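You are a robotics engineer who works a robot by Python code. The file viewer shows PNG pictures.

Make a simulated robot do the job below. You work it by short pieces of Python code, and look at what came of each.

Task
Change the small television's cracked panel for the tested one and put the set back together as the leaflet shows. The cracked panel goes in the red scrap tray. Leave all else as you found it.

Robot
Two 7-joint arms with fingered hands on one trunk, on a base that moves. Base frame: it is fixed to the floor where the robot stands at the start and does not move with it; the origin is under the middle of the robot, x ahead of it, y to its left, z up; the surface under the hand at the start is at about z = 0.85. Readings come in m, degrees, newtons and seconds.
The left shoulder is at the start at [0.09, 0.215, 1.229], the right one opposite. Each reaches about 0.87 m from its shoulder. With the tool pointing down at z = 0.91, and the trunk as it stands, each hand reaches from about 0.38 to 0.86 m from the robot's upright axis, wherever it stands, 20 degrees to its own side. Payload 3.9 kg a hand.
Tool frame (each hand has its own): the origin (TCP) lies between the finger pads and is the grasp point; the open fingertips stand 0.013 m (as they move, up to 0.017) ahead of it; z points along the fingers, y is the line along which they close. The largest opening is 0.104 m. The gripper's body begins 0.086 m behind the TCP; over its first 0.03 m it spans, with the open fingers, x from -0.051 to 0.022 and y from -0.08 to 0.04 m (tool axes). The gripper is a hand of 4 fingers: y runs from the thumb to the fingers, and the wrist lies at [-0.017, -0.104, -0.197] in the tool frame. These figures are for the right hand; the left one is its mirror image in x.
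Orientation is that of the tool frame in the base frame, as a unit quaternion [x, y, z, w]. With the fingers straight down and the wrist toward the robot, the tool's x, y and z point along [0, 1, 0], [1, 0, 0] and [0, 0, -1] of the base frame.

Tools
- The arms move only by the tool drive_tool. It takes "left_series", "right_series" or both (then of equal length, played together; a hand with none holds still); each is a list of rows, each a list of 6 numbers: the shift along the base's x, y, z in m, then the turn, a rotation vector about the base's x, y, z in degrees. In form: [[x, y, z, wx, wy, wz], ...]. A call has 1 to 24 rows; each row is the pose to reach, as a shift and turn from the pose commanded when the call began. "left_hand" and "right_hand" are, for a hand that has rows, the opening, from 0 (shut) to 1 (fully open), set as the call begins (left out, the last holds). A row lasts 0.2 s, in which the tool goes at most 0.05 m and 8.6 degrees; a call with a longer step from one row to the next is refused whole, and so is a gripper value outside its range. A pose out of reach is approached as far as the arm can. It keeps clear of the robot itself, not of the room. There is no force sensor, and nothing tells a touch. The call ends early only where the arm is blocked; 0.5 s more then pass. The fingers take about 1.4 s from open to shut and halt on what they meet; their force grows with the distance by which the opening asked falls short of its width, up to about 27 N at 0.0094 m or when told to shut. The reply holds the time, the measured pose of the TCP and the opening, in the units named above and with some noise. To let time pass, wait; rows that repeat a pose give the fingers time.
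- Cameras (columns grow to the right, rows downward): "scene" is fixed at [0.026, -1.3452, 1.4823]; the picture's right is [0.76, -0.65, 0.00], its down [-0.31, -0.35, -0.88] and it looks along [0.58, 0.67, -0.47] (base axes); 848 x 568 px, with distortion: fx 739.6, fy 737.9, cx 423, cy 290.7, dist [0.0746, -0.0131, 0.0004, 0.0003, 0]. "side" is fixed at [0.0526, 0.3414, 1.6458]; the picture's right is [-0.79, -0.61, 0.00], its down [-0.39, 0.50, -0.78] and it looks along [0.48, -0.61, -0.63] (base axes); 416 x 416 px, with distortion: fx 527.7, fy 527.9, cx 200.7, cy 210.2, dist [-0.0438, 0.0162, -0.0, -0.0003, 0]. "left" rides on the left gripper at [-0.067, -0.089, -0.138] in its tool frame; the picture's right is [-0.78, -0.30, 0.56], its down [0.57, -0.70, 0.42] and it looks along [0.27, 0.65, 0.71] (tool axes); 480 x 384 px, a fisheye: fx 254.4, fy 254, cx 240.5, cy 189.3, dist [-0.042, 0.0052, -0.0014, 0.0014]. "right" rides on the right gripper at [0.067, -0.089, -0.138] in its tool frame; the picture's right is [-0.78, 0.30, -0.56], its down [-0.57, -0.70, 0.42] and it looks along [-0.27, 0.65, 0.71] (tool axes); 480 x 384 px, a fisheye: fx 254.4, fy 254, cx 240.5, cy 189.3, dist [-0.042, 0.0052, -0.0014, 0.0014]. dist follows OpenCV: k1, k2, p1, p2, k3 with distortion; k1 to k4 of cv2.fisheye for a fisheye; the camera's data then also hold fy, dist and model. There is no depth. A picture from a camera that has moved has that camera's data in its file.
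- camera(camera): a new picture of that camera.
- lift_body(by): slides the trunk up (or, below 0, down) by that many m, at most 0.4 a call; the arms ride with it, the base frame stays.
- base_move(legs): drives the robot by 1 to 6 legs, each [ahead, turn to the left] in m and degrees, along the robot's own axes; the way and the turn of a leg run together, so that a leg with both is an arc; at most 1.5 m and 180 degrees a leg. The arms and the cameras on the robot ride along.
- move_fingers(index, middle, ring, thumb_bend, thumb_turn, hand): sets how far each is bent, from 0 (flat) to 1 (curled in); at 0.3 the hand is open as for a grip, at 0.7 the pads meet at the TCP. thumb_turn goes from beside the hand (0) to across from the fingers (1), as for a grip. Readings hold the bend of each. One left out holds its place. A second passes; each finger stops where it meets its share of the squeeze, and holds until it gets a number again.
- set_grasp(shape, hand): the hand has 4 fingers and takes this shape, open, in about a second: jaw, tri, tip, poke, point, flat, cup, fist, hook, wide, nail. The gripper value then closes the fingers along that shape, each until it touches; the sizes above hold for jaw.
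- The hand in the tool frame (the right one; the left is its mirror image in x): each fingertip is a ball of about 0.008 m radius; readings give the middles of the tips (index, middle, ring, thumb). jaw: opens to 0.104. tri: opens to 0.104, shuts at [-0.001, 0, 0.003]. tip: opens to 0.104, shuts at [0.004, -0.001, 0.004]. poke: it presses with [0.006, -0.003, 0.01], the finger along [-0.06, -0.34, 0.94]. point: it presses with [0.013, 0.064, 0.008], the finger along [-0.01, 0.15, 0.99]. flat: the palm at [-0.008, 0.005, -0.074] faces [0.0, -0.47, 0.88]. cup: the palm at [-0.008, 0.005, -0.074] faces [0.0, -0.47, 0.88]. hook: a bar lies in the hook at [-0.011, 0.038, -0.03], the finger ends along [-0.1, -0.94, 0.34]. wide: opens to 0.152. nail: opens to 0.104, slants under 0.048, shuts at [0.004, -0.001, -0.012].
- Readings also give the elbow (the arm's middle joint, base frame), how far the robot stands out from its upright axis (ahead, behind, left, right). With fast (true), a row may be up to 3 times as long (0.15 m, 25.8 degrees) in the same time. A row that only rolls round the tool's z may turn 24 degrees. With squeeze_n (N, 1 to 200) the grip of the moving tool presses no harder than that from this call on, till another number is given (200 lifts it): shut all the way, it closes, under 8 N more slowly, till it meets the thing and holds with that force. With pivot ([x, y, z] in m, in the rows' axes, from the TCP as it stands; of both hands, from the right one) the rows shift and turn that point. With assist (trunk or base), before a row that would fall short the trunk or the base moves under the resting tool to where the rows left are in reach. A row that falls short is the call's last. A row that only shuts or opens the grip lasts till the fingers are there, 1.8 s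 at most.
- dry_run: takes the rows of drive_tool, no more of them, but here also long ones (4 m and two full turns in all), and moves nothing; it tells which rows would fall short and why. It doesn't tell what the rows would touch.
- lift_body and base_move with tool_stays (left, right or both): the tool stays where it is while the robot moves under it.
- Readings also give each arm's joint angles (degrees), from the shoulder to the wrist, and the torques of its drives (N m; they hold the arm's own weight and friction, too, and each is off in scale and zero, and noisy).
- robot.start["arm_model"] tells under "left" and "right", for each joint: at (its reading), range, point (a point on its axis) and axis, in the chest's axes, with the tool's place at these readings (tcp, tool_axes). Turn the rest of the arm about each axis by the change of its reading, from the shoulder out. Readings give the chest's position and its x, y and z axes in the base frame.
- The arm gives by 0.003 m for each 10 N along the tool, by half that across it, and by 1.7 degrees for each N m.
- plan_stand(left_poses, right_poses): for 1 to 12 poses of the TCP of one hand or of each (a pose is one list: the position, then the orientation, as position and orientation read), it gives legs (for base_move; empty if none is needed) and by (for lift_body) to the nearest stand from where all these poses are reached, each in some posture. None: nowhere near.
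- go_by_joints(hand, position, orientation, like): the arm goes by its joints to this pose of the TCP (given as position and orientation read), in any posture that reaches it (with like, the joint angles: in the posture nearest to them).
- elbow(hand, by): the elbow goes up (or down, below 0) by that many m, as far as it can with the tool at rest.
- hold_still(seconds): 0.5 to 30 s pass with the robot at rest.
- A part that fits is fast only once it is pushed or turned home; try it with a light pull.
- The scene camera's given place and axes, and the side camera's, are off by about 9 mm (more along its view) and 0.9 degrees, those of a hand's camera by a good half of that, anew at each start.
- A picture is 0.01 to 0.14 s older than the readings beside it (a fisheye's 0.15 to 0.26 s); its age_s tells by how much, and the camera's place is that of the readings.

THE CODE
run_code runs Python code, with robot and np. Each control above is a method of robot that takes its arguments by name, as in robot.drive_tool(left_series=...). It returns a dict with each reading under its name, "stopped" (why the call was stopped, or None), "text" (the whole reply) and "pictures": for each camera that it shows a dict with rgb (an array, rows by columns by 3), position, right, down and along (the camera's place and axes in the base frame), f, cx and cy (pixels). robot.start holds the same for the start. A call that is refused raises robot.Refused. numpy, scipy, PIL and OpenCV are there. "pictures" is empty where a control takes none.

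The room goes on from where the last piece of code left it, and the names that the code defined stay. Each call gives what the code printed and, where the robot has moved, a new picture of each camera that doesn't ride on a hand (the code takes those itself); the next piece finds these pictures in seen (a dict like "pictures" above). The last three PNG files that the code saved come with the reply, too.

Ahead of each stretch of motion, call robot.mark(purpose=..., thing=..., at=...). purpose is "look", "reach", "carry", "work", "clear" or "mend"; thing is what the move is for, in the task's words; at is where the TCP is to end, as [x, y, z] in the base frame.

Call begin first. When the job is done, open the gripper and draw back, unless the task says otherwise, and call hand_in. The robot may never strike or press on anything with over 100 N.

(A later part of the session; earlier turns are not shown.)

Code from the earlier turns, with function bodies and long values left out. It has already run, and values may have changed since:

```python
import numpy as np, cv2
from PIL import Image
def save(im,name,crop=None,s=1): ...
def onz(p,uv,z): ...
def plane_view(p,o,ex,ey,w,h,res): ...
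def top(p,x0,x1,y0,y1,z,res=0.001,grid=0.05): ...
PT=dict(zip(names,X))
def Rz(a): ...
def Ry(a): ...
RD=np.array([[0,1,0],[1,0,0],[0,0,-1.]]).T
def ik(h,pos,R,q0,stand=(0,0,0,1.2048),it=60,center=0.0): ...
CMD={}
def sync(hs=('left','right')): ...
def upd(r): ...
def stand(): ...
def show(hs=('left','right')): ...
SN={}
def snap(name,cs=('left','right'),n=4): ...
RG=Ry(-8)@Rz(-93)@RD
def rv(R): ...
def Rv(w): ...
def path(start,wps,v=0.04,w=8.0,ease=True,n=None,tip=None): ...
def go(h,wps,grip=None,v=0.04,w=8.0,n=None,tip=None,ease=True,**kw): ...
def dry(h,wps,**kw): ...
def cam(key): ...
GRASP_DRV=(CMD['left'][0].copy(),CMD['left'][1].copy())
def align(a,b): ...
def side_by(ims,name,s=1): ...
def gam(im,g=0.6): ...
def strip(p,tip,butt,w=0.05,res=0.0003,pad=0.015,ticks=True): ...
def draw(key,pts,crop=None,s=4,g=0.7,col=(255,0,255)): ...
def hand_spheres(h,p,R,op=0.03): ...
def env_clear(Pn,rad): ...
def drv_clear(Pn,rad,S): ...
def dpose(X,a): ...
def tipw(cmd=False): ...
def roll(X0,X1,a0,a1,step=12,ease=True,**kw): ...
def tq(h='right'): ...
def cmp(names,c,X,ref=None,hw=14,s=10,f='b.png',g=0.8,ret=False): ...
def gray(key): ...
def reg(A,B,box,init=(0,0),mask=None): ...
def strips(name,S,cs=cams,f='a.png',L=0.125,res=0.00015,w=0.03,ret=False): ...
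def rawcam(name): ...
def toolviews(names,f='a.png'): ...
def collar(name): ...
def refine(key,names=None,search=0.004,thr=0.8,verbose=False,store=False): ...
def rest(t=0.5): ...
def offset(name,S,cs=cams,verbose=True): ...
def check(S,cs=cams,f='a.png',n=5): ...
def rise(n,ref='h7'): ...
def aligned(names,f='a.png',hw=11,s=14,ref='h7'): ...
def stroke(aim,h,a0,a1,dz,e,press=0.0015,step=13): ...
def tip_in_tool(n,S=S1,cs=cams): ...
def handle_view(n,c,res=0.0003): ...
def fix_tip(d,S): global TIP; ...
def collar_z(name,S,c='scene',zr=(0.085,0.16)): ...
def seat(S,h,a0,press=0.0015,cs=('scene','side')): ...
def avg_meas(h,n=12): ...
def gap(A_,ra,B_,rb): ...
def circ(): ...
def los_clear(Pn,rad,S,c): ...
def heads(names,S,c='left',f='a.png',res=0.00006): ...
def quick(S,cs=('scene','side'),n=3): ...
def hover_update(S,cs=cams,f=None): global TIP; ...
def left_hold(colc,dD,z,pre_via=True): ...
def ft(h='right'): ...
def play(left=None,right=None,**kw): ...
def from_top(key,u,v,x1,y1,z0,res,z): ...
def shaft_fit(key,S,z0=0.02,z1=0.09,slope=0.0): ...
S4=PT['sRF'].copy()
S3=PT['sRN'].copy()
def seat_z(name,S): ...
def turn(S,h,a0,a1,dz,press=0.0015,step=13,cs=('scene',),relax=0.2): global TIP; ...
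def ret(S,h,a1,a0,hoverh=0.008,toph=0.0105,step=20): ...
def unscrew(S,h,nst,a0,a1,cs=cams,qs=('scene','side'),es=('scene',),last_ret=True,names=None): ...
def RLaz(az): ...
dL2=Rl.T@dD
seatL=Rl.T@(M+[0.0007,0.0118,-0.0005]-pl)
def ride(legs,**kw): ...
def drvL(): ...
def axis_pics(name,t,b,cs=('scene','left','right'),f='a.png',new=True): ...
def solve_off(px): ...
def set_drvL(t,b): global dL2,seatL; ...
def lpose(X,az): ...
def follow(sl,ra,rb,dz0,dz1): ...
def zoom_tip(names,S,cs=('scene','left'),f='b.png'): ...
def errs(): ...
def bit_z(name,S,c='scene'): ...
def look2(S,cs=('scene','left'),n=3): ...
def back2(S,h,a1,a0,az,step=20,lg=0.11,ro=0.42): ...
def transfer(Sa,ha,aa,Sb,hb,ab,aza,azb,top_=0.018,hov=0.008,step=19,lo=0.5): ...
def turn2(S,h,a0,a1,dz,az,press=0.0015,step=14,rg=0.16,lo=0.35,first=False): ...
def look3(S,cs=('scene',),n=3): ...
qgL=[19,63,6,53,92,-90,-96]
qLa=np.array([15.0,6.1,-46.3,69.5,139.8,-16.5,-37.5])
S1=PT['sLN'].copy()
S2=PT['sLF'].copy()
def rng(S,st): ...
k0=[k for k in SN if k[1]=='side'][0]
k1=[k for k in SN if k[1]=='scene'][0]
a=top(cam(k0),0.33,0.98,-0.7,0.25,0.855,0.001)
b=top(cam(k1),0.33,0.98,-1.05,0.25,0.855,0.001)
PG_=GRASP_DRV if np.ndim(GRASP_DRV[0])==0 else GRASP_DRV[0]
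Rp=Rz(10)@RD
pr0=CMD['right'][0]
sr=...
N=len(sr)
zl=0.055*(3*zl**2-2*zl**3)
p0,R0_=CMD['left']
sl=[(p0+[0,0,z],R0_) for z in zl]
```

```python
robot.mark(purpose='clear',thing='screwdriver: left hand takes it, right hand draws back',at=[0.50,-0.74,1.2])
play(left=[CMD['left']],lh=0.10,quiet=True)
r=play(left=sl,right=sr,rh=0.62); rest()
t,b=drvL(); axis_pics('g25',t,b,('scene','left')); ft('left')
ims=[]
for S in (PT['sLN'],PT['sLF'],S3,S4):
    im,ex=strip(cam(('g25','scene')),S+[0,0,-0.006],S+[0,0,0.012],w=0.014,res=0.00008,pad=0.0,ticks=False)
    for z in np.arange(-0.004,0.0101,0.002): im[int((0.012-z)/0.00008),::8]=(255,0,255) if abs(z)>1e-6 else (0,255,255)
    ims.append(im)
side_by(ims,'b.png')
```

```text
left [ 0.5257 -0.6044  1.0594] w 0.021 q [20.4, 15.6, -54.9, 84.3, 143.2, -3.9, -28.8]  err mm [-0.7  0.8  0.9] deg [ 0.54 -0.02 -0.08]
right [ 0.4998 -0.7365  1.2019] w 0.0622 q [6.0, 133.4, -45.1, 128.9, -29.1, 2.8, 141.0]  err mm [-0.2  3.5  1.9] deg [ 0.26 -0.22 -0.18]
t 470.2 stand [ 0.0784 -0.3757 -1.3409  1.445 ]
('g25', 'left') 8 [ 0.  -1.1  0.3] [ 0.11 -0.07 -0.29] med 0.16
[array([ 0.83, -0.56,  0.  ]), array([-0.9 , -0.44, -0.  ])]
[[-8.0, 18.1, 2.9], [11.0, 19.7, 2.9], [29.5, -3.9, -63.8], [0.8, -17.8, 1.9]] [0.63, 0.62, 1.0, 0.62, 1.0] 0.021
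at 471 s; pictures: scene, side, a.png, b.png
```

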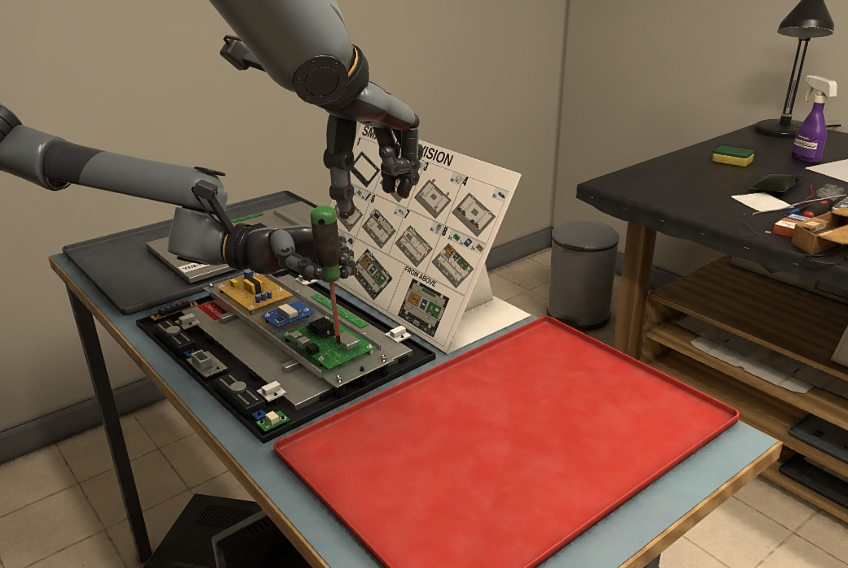

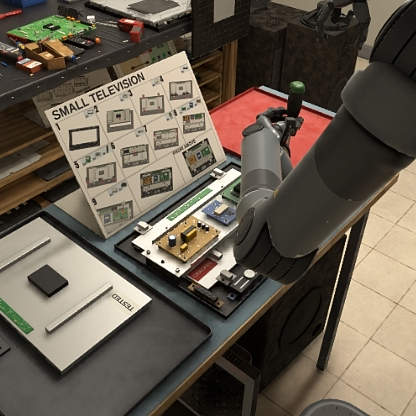

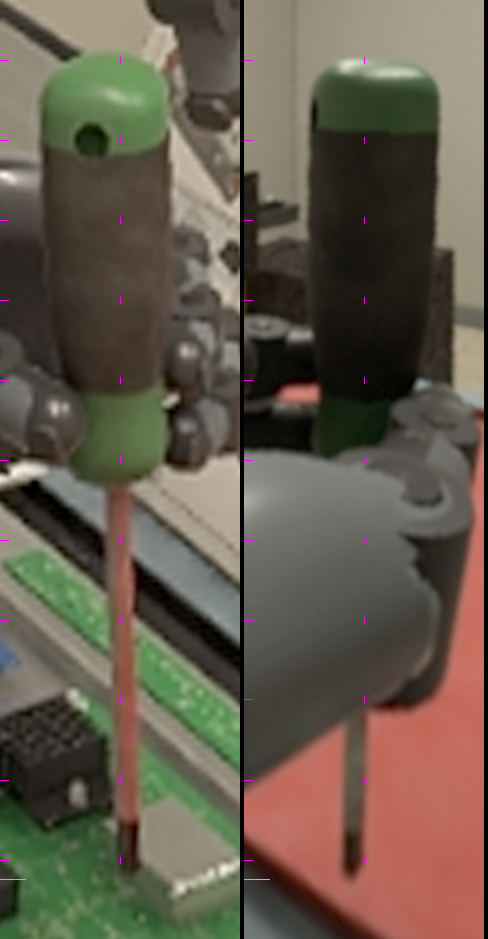

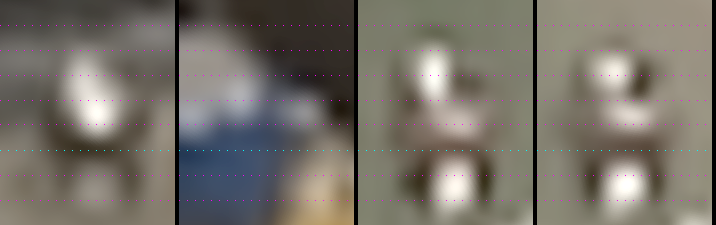

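```python
t,b=drvL(); dt=solve_off([128,352]); db=solve_off([104,375]); set_drvL(t+dt+[0,0,0.0005],b+db+[0,0,0.0005])
robot.mark(purpose='carry',thing='screwdriver, to its place on the grey tray',at=[0.80,0.1205,0.871])
r=ride([[0,-63.7],[-0.173,0],[0,37],[0.083,0]]); print(r['text'])
```

```text
off [3.  0.8] res [ 0. -0.]
off [-3.8  1.5] res [-0.  0.]
seatL [117.4   6.    8.8] dir [0.995 0.073 0.071]
left [ 0.3823 -0.6653  1.0569] w 0.021 q [20.4, 15.6, -54.9, 84.3, 142.9, -3.8, -28.5]  err mm [-1.3  1.9 -0.8] deg [ 0.29  0.04 -0.06]
right [ 0.301  -0.7717  1.1979] w 0.0622 q [5.5, 133.7, -44.8, 129.1, -28.8, 2.3, 141.0]  err mm [-0.1  3.2 -1. ] deg [ 0.01  0.08 -0.11]
t 478.0 stand [  0.0863  -0.2639 -27.8002   1.4446]
time_s: 478.0
left_position: [0.3823, -0.6653, 1.0569]
left_orientation: [0.64, 0.361, -0.606, 0.305]
left_width: 0.021
left_shape: tri
left_bend: [0.63, 0.63, 1.0, 0.62, 1.0]
left_fingertips: [[-0.0077, 0.0166, 0.0031], [0.011, 0.0197, 0.0029], [0.0295, -0.0039, -0.0638], [0.0008, -0.0181, 0.002]]
left_joint angles: [20.4, 15.6, -54.9, 84.3, 142.9, -3.8, -28.5]
left_joint torques: [10.43, -4.17, 3.42, 8.98, 0.73, -0.69, 0.02]
left_elbow: [0.3757, -0.1107, 1.1828]
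right_position: [0.301, -0.7717, 1.1979]
right_orientation: [0.802, 0.597, -0.001, -0.001]
right_width: 0.0622
right_shape: tri
right_bend: [0.45, 0.46, 0.95, 0.47, 0.99]
right_fingertips: [[0.01, 0.041, 0.0038], [-0.0105, 0.0399, 0.004], [-0.0295, -0.0075, -0.0541], [0.0005, -0.0411, 0.0026]]
right_joint angles: [5.5, 133.7, -44.8, 129.1, -28.8, 2.3, 141.0]
right_joint torques: [6.23, 9.85, 5.17, -3.41, 0.57, -0.33, 0.12]
right_elbow: [-0.0549, -0.6948, 1.6305]
trunk travel left (down, up): [-0.898, 0.042]
robot x, y, heading: [0.0804, -0.262, -27.7]
stands out: [0.518, 0.235, 0.345, 0.521]
chest position: [0.0863, -0.2639, 1.4446]
chest axes: [[0.8846, -0.4664, -0.006], [0.4664, 0.8846, 0.0004], [0.0051, -0.0032, 1.0]]
at 478 s; pictures: scene, side
```

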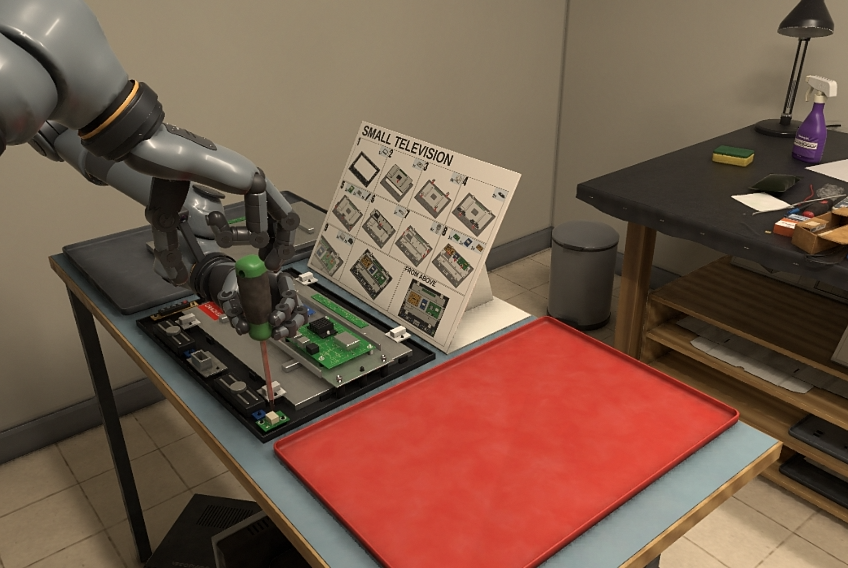

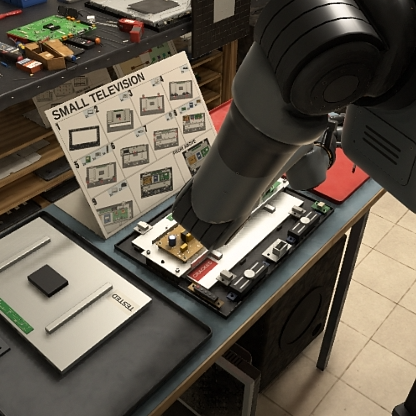

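```python
rest(); sync(); show()
dh=np.array([0.2,-0.0115,0]); dh/=np.linalg.norm(dh)
def home_pose():
    R=align(RG@dL2,dh)@RG; return np.array([0.922,0.113,0.869])-R@seatL,R
Ph,Rh=home_pose(); print(Ph,np.round(rv(Rh@RG.T),1))
ZT=1.18; dzt=stand()[3]-ZT
print(ik('left',Ph,Rh,qgL,(*stand()[:3],ZT),it=100))
p0,R0_=CMD['left']; Rmid=Rv(0.45*rv(Rh@R0_.T))@R0_
wl=[(np.array([0.52,-0.28,1.13]),Rmid),(np.array([0.70,0.02,1.16]),Rv(0.85*rv(Rh@R0_.T))@R0_),(Ph+[0,0,dzt+0.03],Rh)]
sl=path(CMD['left'],wl,v=0.045,w=8); print(len(sl))
o=[]
for pl,Rl in sl:
    B_,rb=hand_spheres('left',pl,Rl,0.02); t=pl+Rl@seatL; ex_=np.array([t-(Rl@dL2)*s for s in np.arange(0.0,0.21,0.02)]); B_=np.r_[B_,ex_]; rb=np.r_[rb,np.full(len(ex_),0.0135)]
    o.append((round(env_clear(B_,rb),3),round(gap(*hand_spheres('right',*CMD['right'],0.065),B_,rb),3)))
print(np.min(o,0)); dry('left',sl[:24])
```

```text
left [ 0.3787 -0.6632  1.0584] w 0.021 q [20.4, 15.6, -54.9, 84.4, 142.9, -3.8, -28.6]  err mm [0. 0. 0.] deg [0. 0. 0.]
right [ 0.2968 -0.7697  1.2011] w 0.0622 q [5.6, 133.8, -44.9, 129.2, -28.9, 2.2, 141.0]  err mm [0. 0. 0.] deg [0. 0. 0.]
t 478.5 stand [  0.081   -0.2608 -27.8258   1.4459]
[0.80418608 0.117105   0.86936438] [0.2 3.8 3.9]
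(array([  42.38878473,   66.66928788,   -8.48526519,   20.30900296,
         90.51009909,  -95.26209929, -107.86537444]), np.float64(0.0019469307300805391))
22
[0.046 0.122]
every row is in reach
left fingertips at the last pose, as now bent (base frame): [[0.795, 0.101, 1.163], [0.814, 0.099, 1.164], [0.828, 0.122, 1.232], [0.802, 0.136, 1.165]]
at 479 s; pictures: scene, side
```

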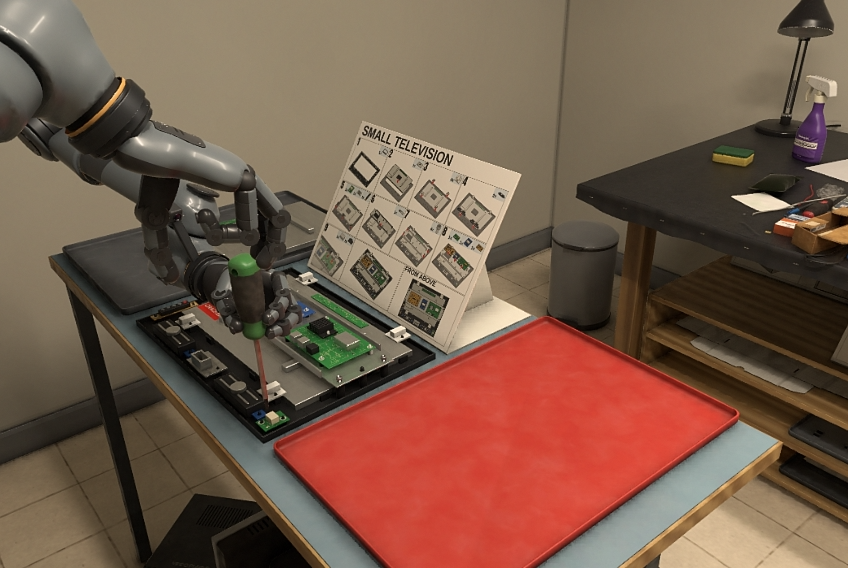

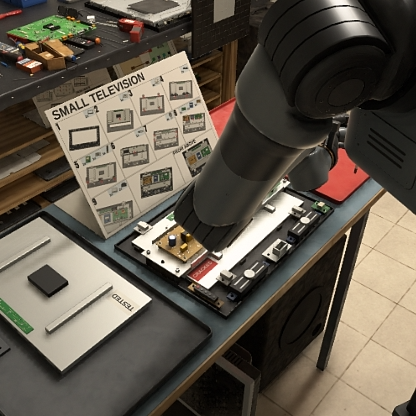

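```python
Rh=Ry(-2)@Rh; Ph=Ph+[0,0,0.0015]
ZT=1.125; dzt=stand()[3]-ZT
print(ik('left',Ph,Rh,qgL,(*stand()[:3],ZT),it=100))
wl=[(np.array([0.52,-0.28,1.14]),Rmid),(np.array([0.70,0.02,1.20]),Rv(0.85*rv(Rh@R0_.T))@R0_),(Ph+[0,0,dzt+0.035],Rh)]
sl=path(CMD['left'],wl,v=0.046,w=8); print(len(sl))
r_=dry('left',sl[:23]+[(Ph+[0,0,dzt-0.004],Rh)])
if r_['text'].startswith('every'):
    sr=path(CMD['right'],[(CMD['right'][0]+[0,0,0.055],CMD['right'][1])],n=len(sl))
    r=play(left=sl,right=sr); rest()
    t,b=drvL(); axis_pics('g26',t,b,('scene','left'))
```

```text
(array([ 28.72790824,  70.70663593,   5.43117722,  41.46837685,
        91.70438009, -98.55652094, -96.22633155]), np.float64(8.527418894673062e-06))
21
every row is in reach
left fingertips at the last pose, as now bent (base frame): [[0.795, 0.101, 1.185], [0.814, 0.099, 1.187], [0.825, 0.122, 1.256], [0.802, 0.136, 1.187]]
left [0.8027 0.1214 1.2275] w 0.0209 q [31.2, 78.9, -8.8, 41.7, 106.5, -96.7, -95.3]  err mm [-1.5  4.3  0.7] deg [-0.12  0.18 -0.23]
right [ 0.297  -0.7686  1.2559] w 0.0622 q [16.7, 140.5, -49.3, 131.1, -25.5, 10.0, 141.3]  err mm [ 0.2  1.1 -0.2] deg [-0.09 -0.07  0.07]
t 483.8 stand [  0.079   -0.2603 -27.8258   1.4466]
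('g26', 'left') 27 [0.1 0.1 1. ] [ 0.14 -0.12 -0.11] med 0.18
[array([-0.02,  0.18,  0.98]), array([ 0.07,  0.84, -0.54])]
at 484 s; pictures: scene, side, a.png
```

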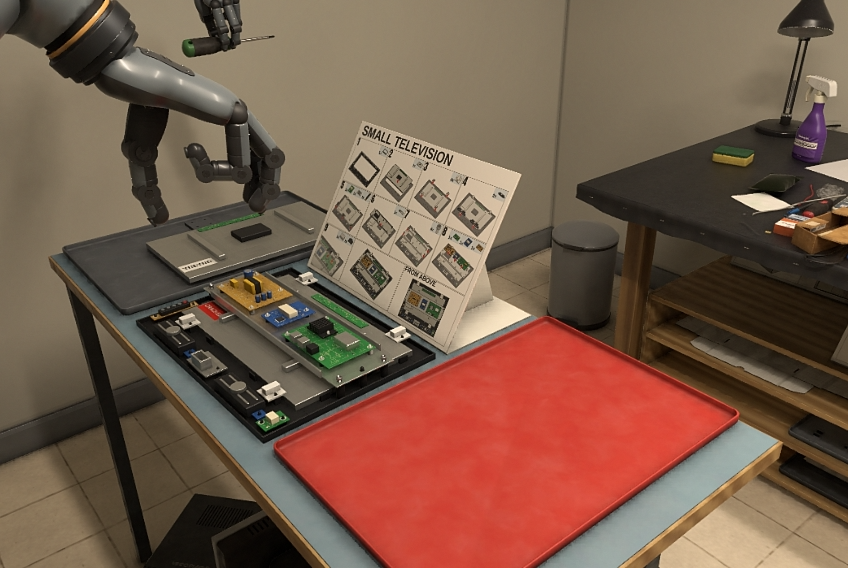

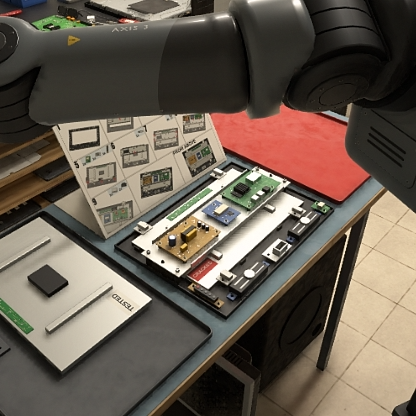

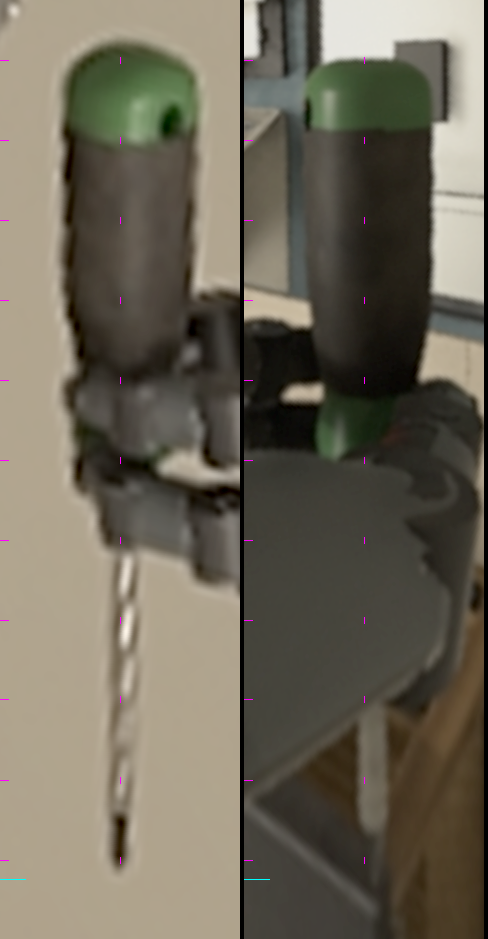

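```python
def lift(by,**kw):
    z0=stand()[3]; r=upd(robot.lift_body(by=by,**kw)); rest(); dz_=stand()[3]-z0
    for hh in CMD:
        if kw.get('tool_stays') in(hh,'both'): continue
        CMD[hh]=(CMD[hh][0]+[0,0,dz_],CMD[hh][1])
    show(); return r
r=lift(-0.32)
t,b=drvL(); axis_pics('g27',t,b,('scene','left')); print(np.round(t,4),np.round(b,4))
p=cam(('g27','left')); save(draw(p,[t,b,[0.722,0.1245,0.869],[0.922,0.113,0.869]],(0,0,480,384),2,0.7),'b.png')
```

```text
left [0.8019 0.121  0.9072] w 0.0209 q [31.9, 80.0, -11.6, 41.7, 108.9, -96.1, -95.4]  err mm [-2.3  3.9  1.2] deg [-0.12  0.18 -0.23]
right [ 0.2951 -0.7691  0.936 ] w 0.0622 q [17.5, 140.8, -49.9, 131.2, -25.8, 10.4, 141.6]  err mm [-1.7  0.6  0.7] deg [-0.09 -0.07  0.07]
t 489.2 stand [  0.0782  -0.2595 -27.8207   1.1258]
('g27', 'left') 5 [-0.2 -0.3 -2.7] [ 0.03 -0.    0.1 ] med 0.08
[array([-0.01,  0.37,  0.93]), array([ 0.07,  0.84, -0.54])]
[0.9219 0.113  0.9097] [0.7174 0.1248 0.9026]
at 489 s; pictures: scene, side, a.png, b.png
```

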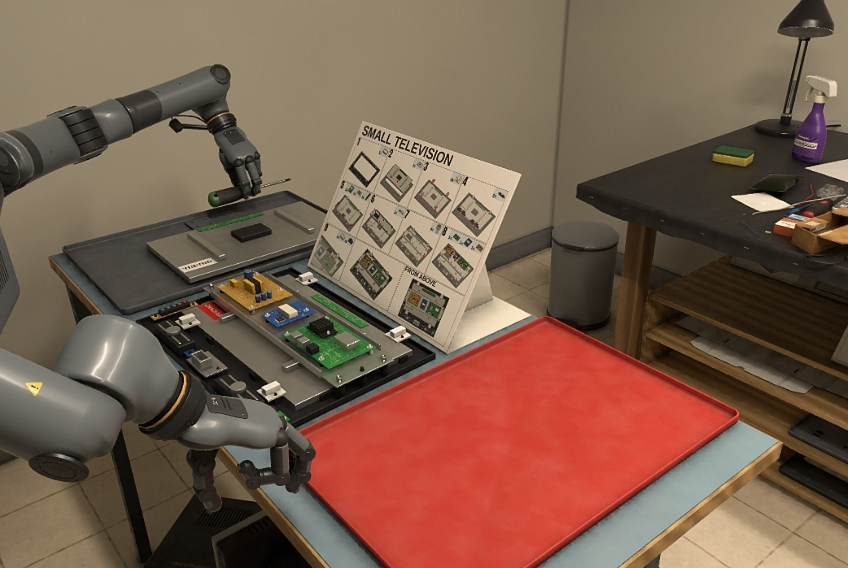

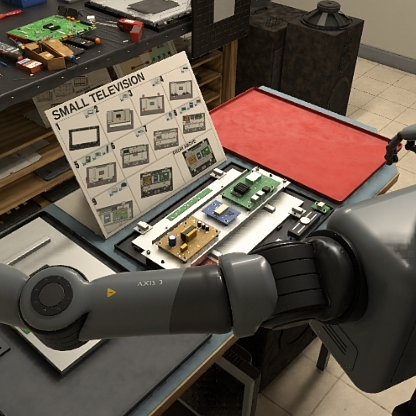

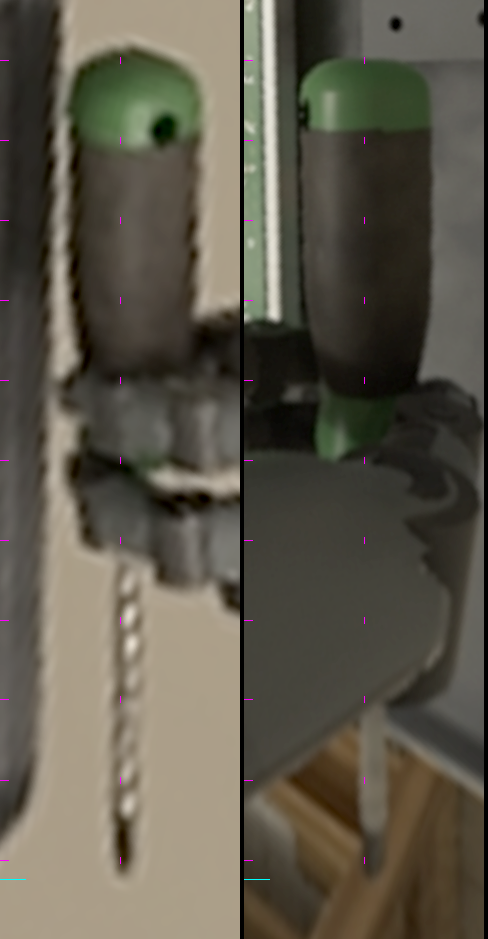

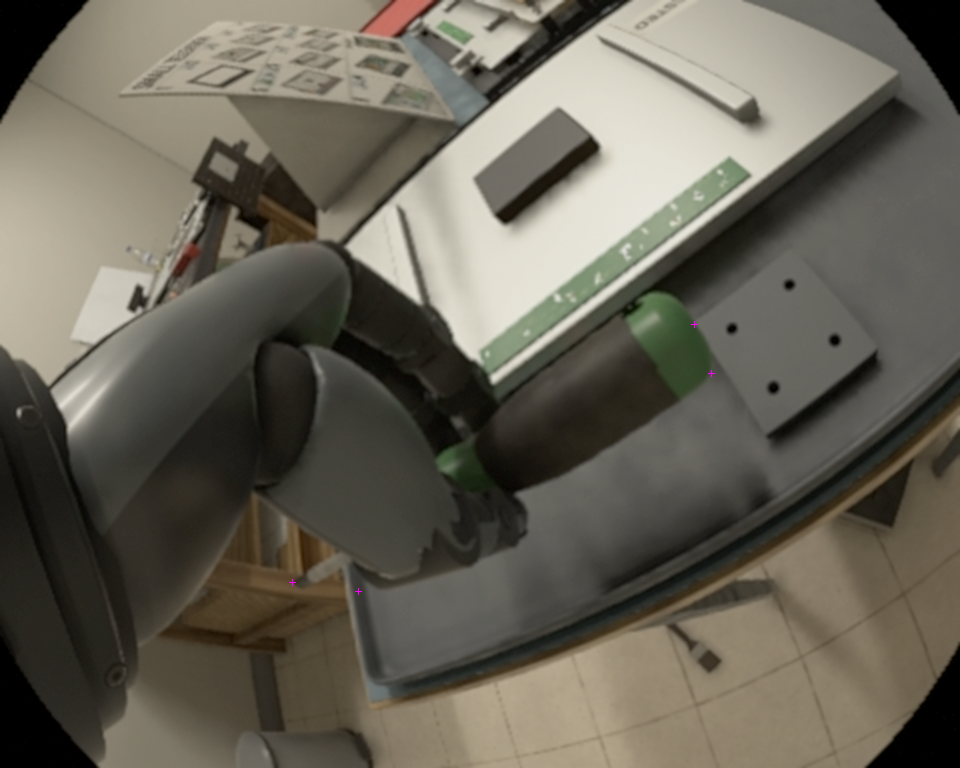

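```python
print([np.round(onz(p,np.array(u)/2,0.863),4) for u in ((700,322),(768,430),(876,350),(797,252))])
Pd=Ph+[0.006,-0.003,-0.001]
r=go('left',[(Pd+[0,0,0.008],Rh),(Pd,Rh)],v=0.012,quiet=True); rest(); errs()
r=play(left=[CMD['left']],lh=0.45,quiet=True); rest(); errs()
snap('g28',('scene','left'),4); refine(('g28','left'),search=0.008,verbose=True)
p=cam(('g28','left')); save(draw(p,[[0.722,0.1245,0.869],[0.922,0.113,0.869]],(0,0,480,384),2,0.7),'b.png')
```

```text
[array([[0.7128, 0.1013, 0.863 ]]), array([[0.7171, 0.1536, 0.863 ]]), array([[0.6673, 0.1578, 0.863 ]]), array([[0.6624, 0.1061, 0.863 ]])]
left err [-1.9  3.5  1.9] rot [-0.1  0.2 -0.2] w 0.0209  right err [-1.5  0.7  0.6] rot [-0.1 -0.1  0.1] w 0.0622  
left err [-2.   3.5  2.2] rot [-0.1  0.2 -0.2] w 0.0473  right err [-1.5  0.6  0.6] rot [-0.1 -0.1  0.1] w 0.0622  
('g28', 'left') 5 [ 0.1 -1.2 -1.1] [ 0.04 -0.02  0.17] med 0.09
at 493 s; pictures: scene, side, b.png
```

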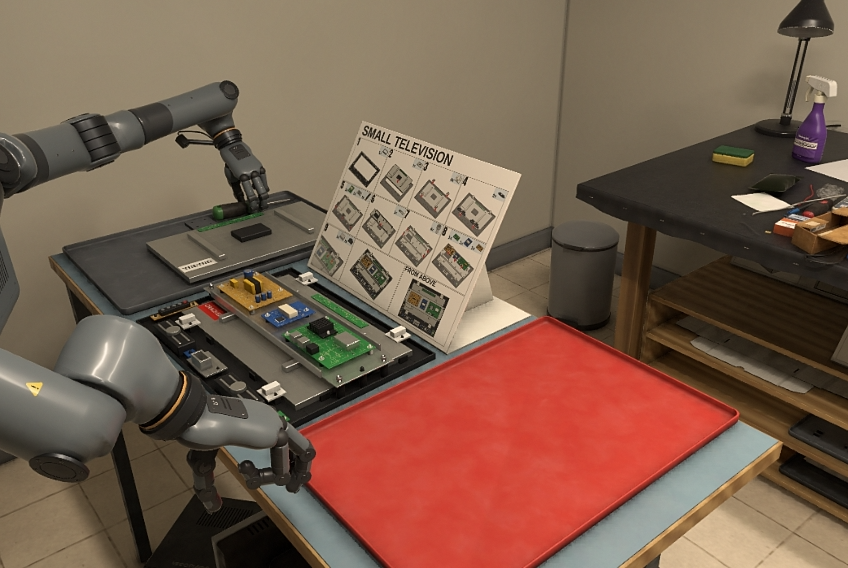

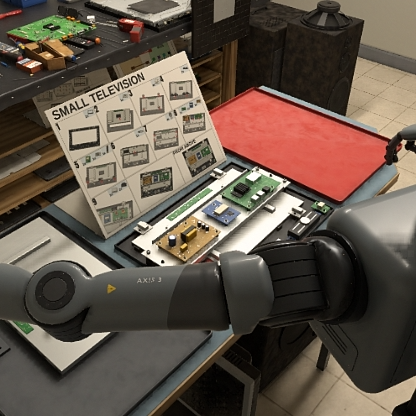

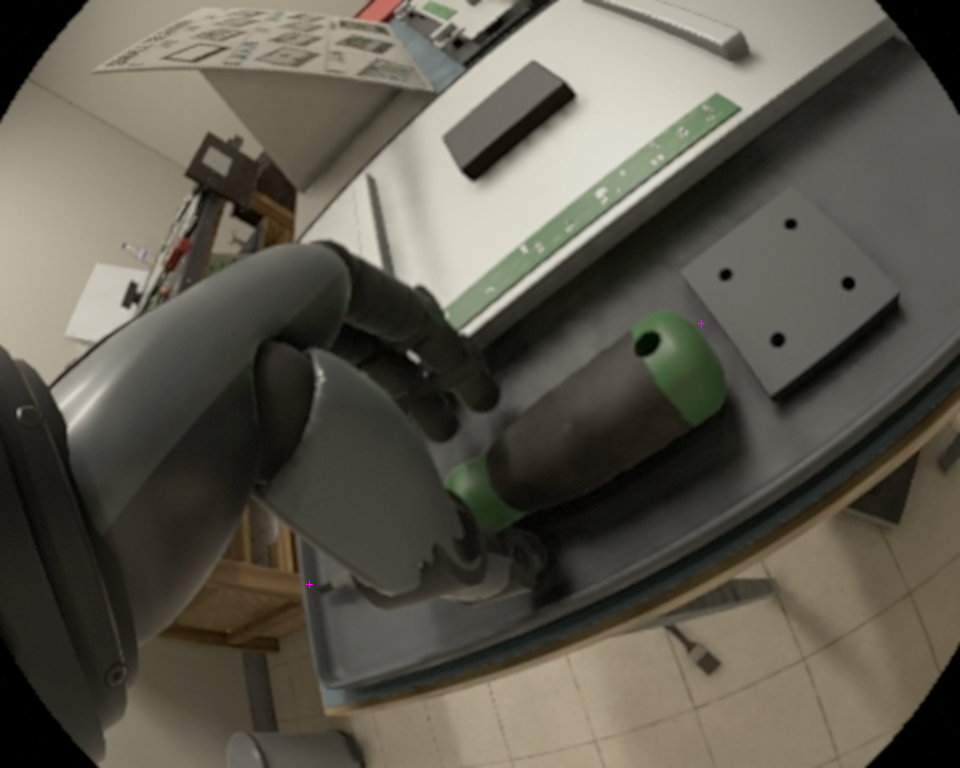

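```python
ks=[k for k in SN if k[1] in('left','right')]
Cc=np.array([0.569,-0.411,0.885])
o=[]
for k in ks:
    p=cam(k); v=Cc-p['position']; o.append((k[0],k[1][0],np.round(p['position'],2).tolist(),int(np.degrees(np.arccos(v@p['along']/np.linalg.norm(v))))))
last=None
for x in o:
    if last is None or x[1]!=last[1] or True:
        pass
seen_=[]
for x in o:
    if all(np.linalg.norm(np.array(x[2])-np.array(y[2]))>0.04 for y in seen_): seen_.append(x); print(x)
```

```text
('s0', 'l', [0.5, -0.13, 1.34], 56)
('s0', 'r', [0.24, -0.34, 1.22], 6)
('s1', 'l', [0.46, -0.55, 1.34], 36)
('s1', 'r', [0.14, -0.61, 1.22], 56)
('s2', 'l', [0.62, 0.2, 1.23], 28)
('s3', 'l', [0.71, 0.21, 1.09], 40)
('s4', 'l', [0.72, 0.21, 1.0], 47)
('s6', 'l', [0.72, 0.21, 1.24], 34)
('s7', 'l', [0.48, -0.1, 1.19], 21)
('s7', 'r', [0.33, -0.54, 1.46], 33)
('s8', 'r', [0.4, -0.45, 1.4], 28)
('s9', 'r', [0.42, -0.3, 1.33], 43)
('s10', 'r', [0.41, -0.3, 1.27], 44)
('s11', 'l', [0.49, -0.05, 1.0], 31)
('h1', 'r', [0.52, -0.1, 1.19], 9)
('h3', 'r', [0.42, -0.23, 1.18], 46)
('h4', 'r', [0.64, -0.2, 1.18], 32)
('g2', 'l', [0.51, -0.06, 1.1], 13)
('h22', 'l', [0.53, -0.07, 1.0], 50)
('h22', 'r', [0.6, -0.1, 1.18], 19)
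('g4', 'l', [0.59, -0.07, 1.1], 23)
('g5', 'r', [0.63, -0.11, 1.21], 12)
('h45', 'l', [0.62, 0.01, 1.11], 26)
('h45', 'r', [0.72, -0.61, 1.19], 45)
('g7', 'l', [0.53, -0.18, 1.15], 28)
('g7', 'r', [0.61, -0.3, 1.22], 25)
('g8', 'l', [0.51, -0.26, 1.14], 32)
('g9', 'l', [0.51, -0.44, 1.14], 66)
('g9', 'r', [0.6, -0.49, 1.25], 54)
('g10', 'l', [0.53, -0.47, 1.09], 76)
('g10', 'r', [0.67, -0.52, 1.19], 59)
('g18', 'r', [0.7, -0.66, 1.18], 33)
('g21', 'l', [0.45, -0.47, 1.09], 67)
('g21', 'r', [0.59, -0.51, 1.18], 61)
('g22', 'r', [0.63, -0.64, 1.18], 45)
('g25', 'l', [0.46, -0.46, 1.14], 67)
('g26', 'l', [0.72, 0.21, 1.36], 32)
('g27', 'l', [0.73, 0.21, 1.04], 47)
at 493 s; pictures: none, as the robot has not moved
```

```python
def sheet(keys,f,s=2,g=0.8):
    side_by([gam(cam(k)['rgb'],g) for k in keys],f,s)
sheet([('s11','left'),('g2','left')],'a.png'); sheet([('h22','left'),('g7','left')],'b.png'); sheet([('g8','left'),('h22','right')],'c.png')
```

```text
at 493 s; pictures: a.png, b.png, c.png
```

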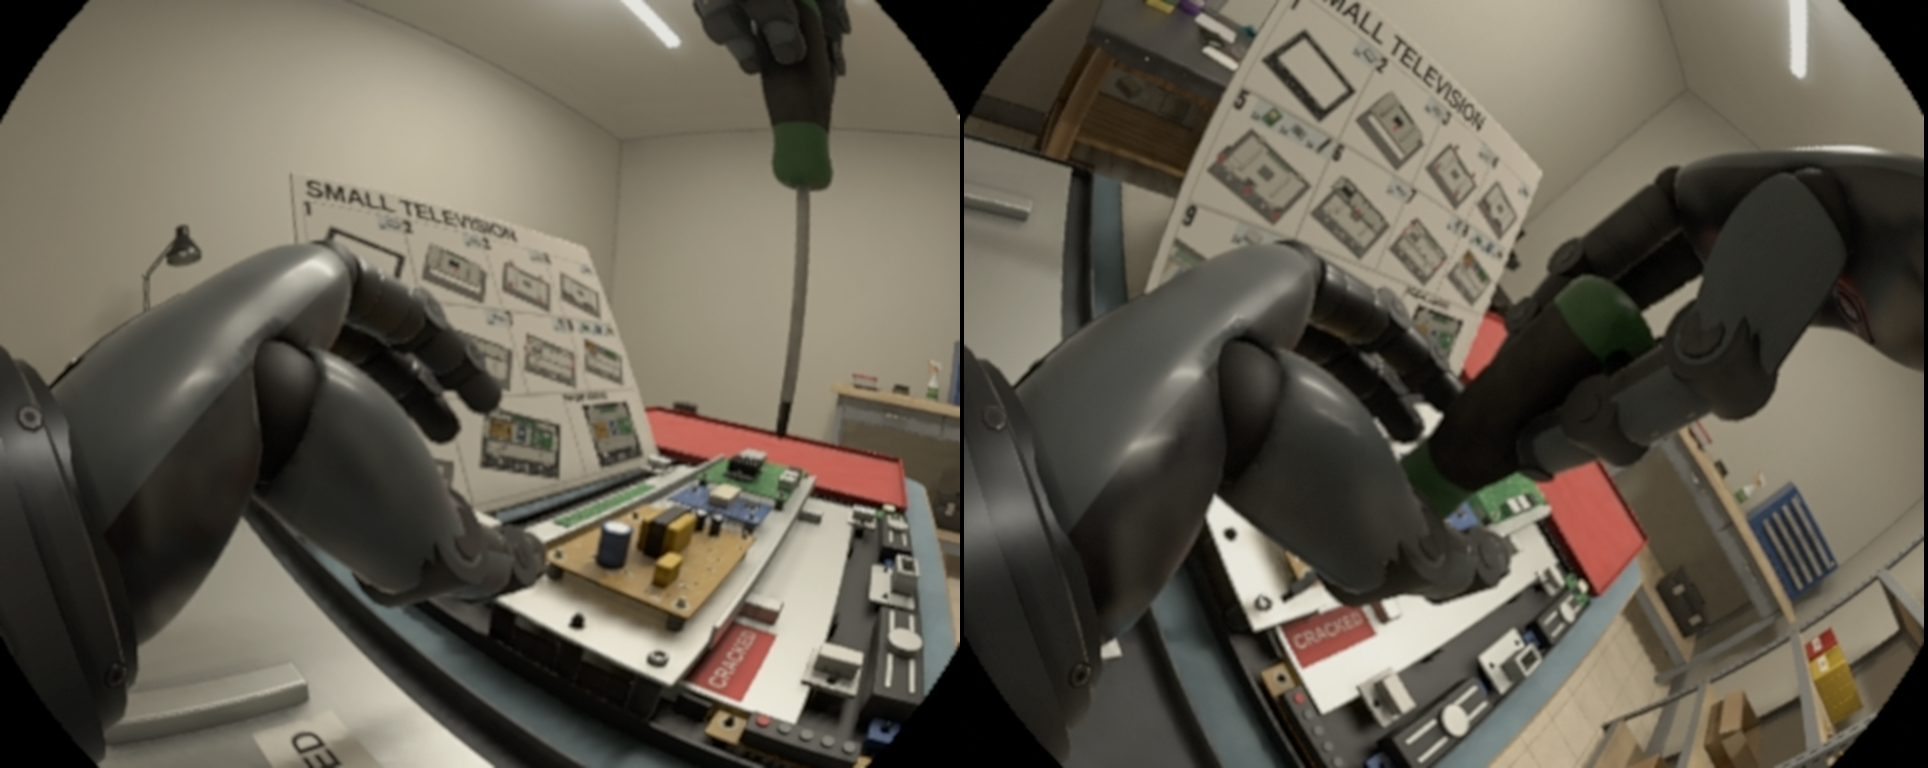

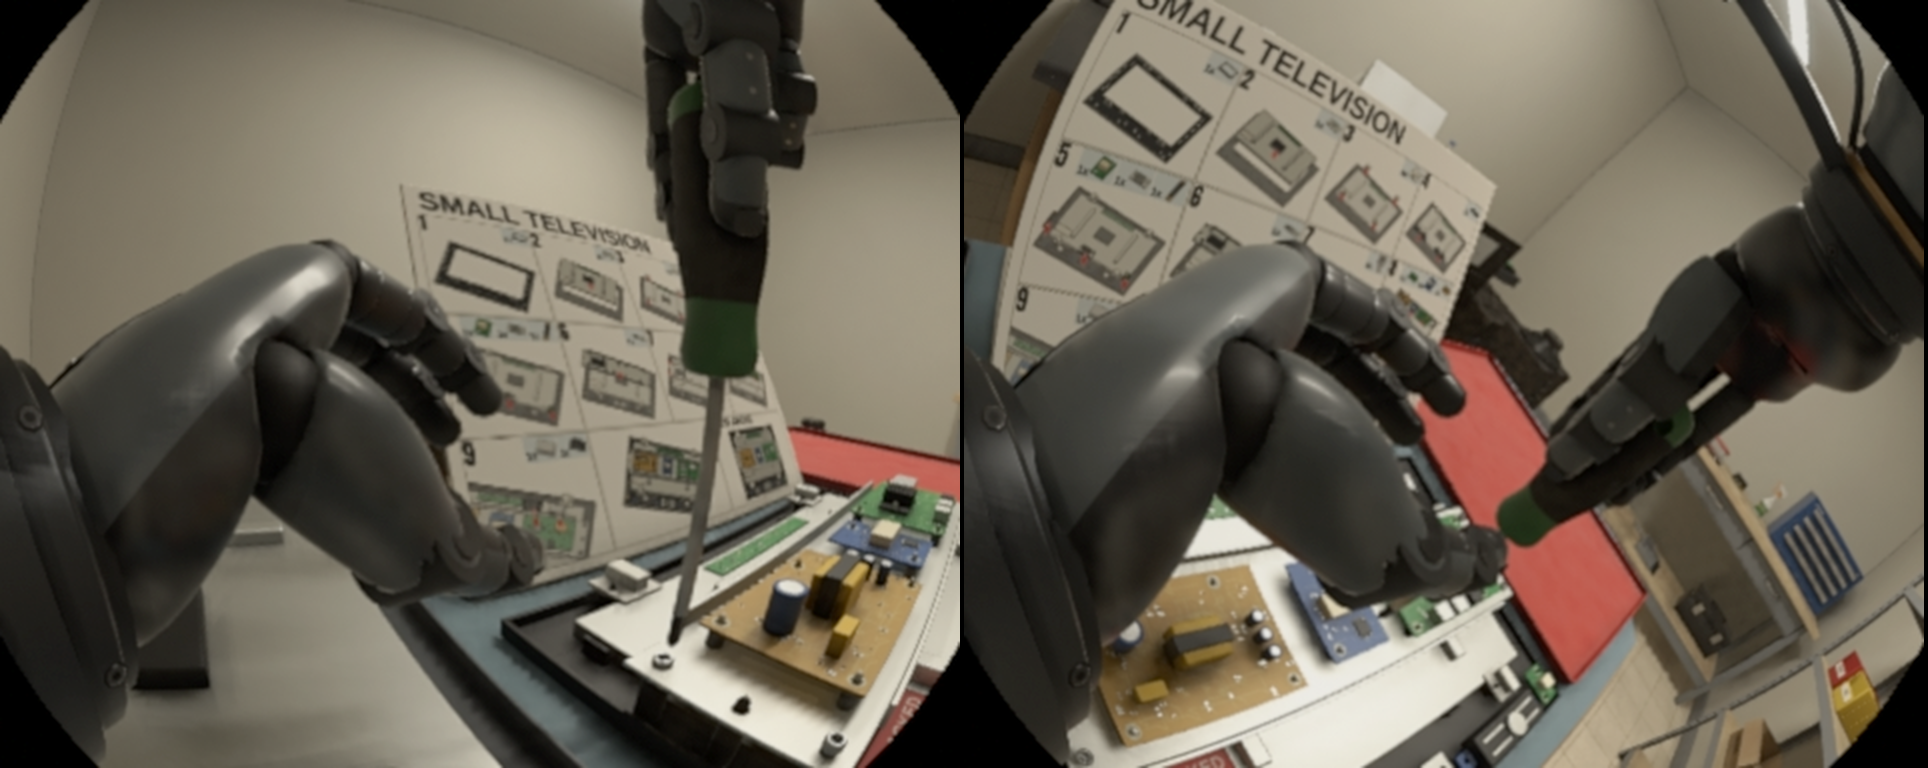

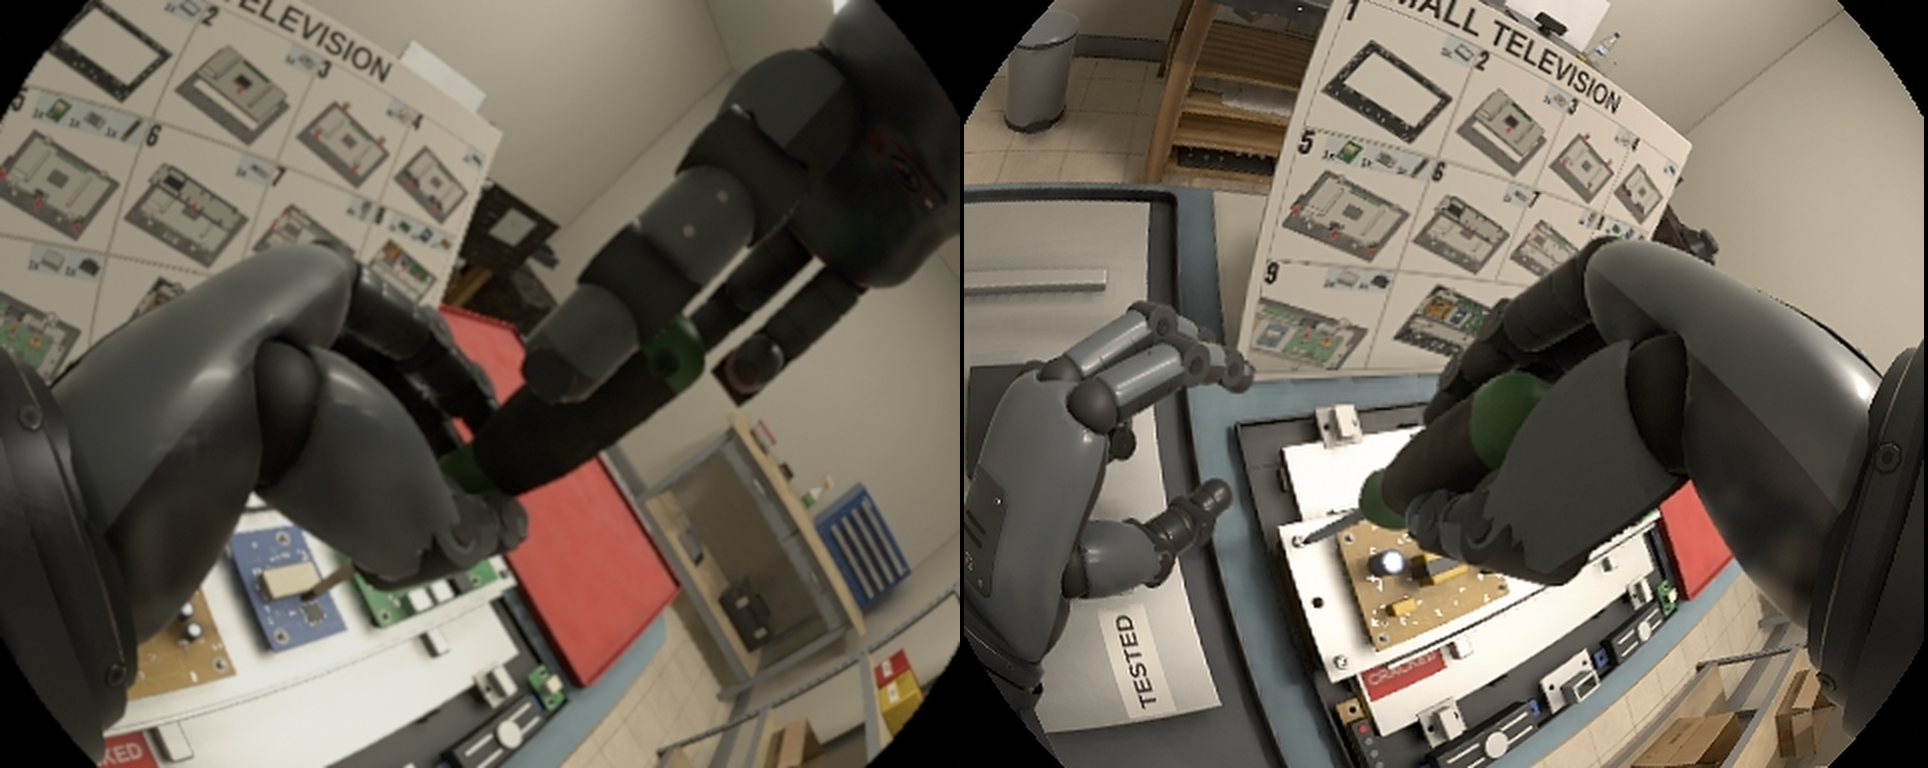

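```python
SC=np.array([PT[k] for k in('sLN','sLF','sRN','sRF')]); C0=SC.mean(0); ev=(SC[0]+SC[1]-SC[2]-SC[3]); ev[2]=0; ev/=np.linalg.norm(ev); eu=np.array([ev[1],-ev[0],0]); YAW=np.degrees(np.arctan2(eu[1],eu[0])); print(C0,YAW)
def W(u,v,z): return np.array([C0[0],C0[1],0])+eu*u+ev*v+[0,0,z]
def UV(X): X=np.array(X); return np.round([(X-C0)@eu,(X-C0)@ev,X[2]],4)
print({k:UV(PT[k]).tolist() for k in PT if k[0] in 'sp' and len(k)<7})
def wall(key,u,v0,v1,z0=0.855,z1=0.92,res=0.0003):
    im=gam(plane_view(cam(key),W(u,v1,z1),-ev,[0,0,-1],v1-v0,z1-z0,res),0.8).copy()
    for z in np.arange(0.86,z1,0.01): im[int((z1-z)/res),::10]=(255,0,255)
    for v in np.arange(np.ceil(v0/0.02)*0.02,v1,0.02):
        c=int((v1-v)/res); 
        if c<im.shape[1]: im[:8,c]=(0,255,255); cv2.putText(im,'%.2f'%v,(c-14,20),0,0.35,(0,255,255),1)
    return im
def topuv(key,u0,u1,v0,v1,z,res=0.0003,g=0.8,tick=0.02):
    im=gam(plane_view(cam(key) if isinstance(key,tuple) else key,W(u1,v1,z),-ev,-eu,v1-v0,u1-u0,res),g).copy()
    for v in np.arange(np.ceil(v0/tick)*tick,v1,tick):
        c=int(round((v1-v)/res)); cv2.putText(im,'%g'%round(v*1e3),(c-12,12),0,0.33,(0,255,255),1)
        for u in np.arange(np.ceil(u0/tick)*tick,u1,tick):
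            r_=int(round((u1-u)/res)); cv2.drawMarker(im,(c,r_),(255,0,255),cv2.MARKER_CROSS,5,1)
    for u in np.arange(np.ceil(u0/tick)*tick,u1,tick): cv2.putText(im,'%g'%round(u*1e3),(0,int(round((u1-u)/res))+4),0,0.33,(0,255,255),1)
    return im
def stack(ims,f):
    w_=max(i.shape[1] for i in ims); Image.fromarray(np.concatenate([np.pad(i,((0,4),(0,w_-i.shape[1]),(0,0))) for i in ims],0)).save(f)
stack([wall(k,-0.0525,-0.22,0.22) for k in(('g26','scene'),('s9','right'),('s8','right'),('s11','left'))],'a.png')
stack([topuv(k,-0.075,0.075,-0.22,0.22,0.8795) for k in(('s8','right'),('g7','left'))],'b.png')
```

```text
[ 0.56938272 -0.41110719  0.88283289] -1.6060361252674944
{'sLN': [-0.0401, 0.1969, 0.8827], 'sLF': [0.0401, 0.1964, 0.8832], 'pinL': [0.0001, 0.1966, 0.8824], 'sRN': [-0.0402, -0.1965, 0.8828], 'sRF': [0.0402, -0.1967, 0.8827], 'pinR': [-0.0001, -0.1963, 0.8831], 'spL': [-0.1513, 0.1071, 0.8781], 'spR': [-0.1519, -0.1069, 0.8783], 'pLN': [-0.1067, 0.1817, 0.8651], 'pRN': [-0.1058, -0.1826, 0.863], 'pRF': [0.1066, -0.1823, 0.8634], 'pLF': [0.1052, 0.1818, 0.8642], 'ph1': [0.0912, 0.5263, 0.8605], 'ph2': [0.1209, 0.525, 0.8602], 'ph3': [0.0923, 0.5564, 0.8607], 'ph4': [0.1219, 0.5552, 0.8606], 'pblN': [-0.0268, 0.0225, 0.8928], 'pblF': [0.0295, -0.0075, 0.8948], 'pinRp': [0.0003, -0.1971, 0.8816], 'pinLp': [0.0004, 0.1966, 0.8821], 'pRFp': [0.105, -0.181, 0.8641]}
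at 493 s; pictures: a.png, b.png
```

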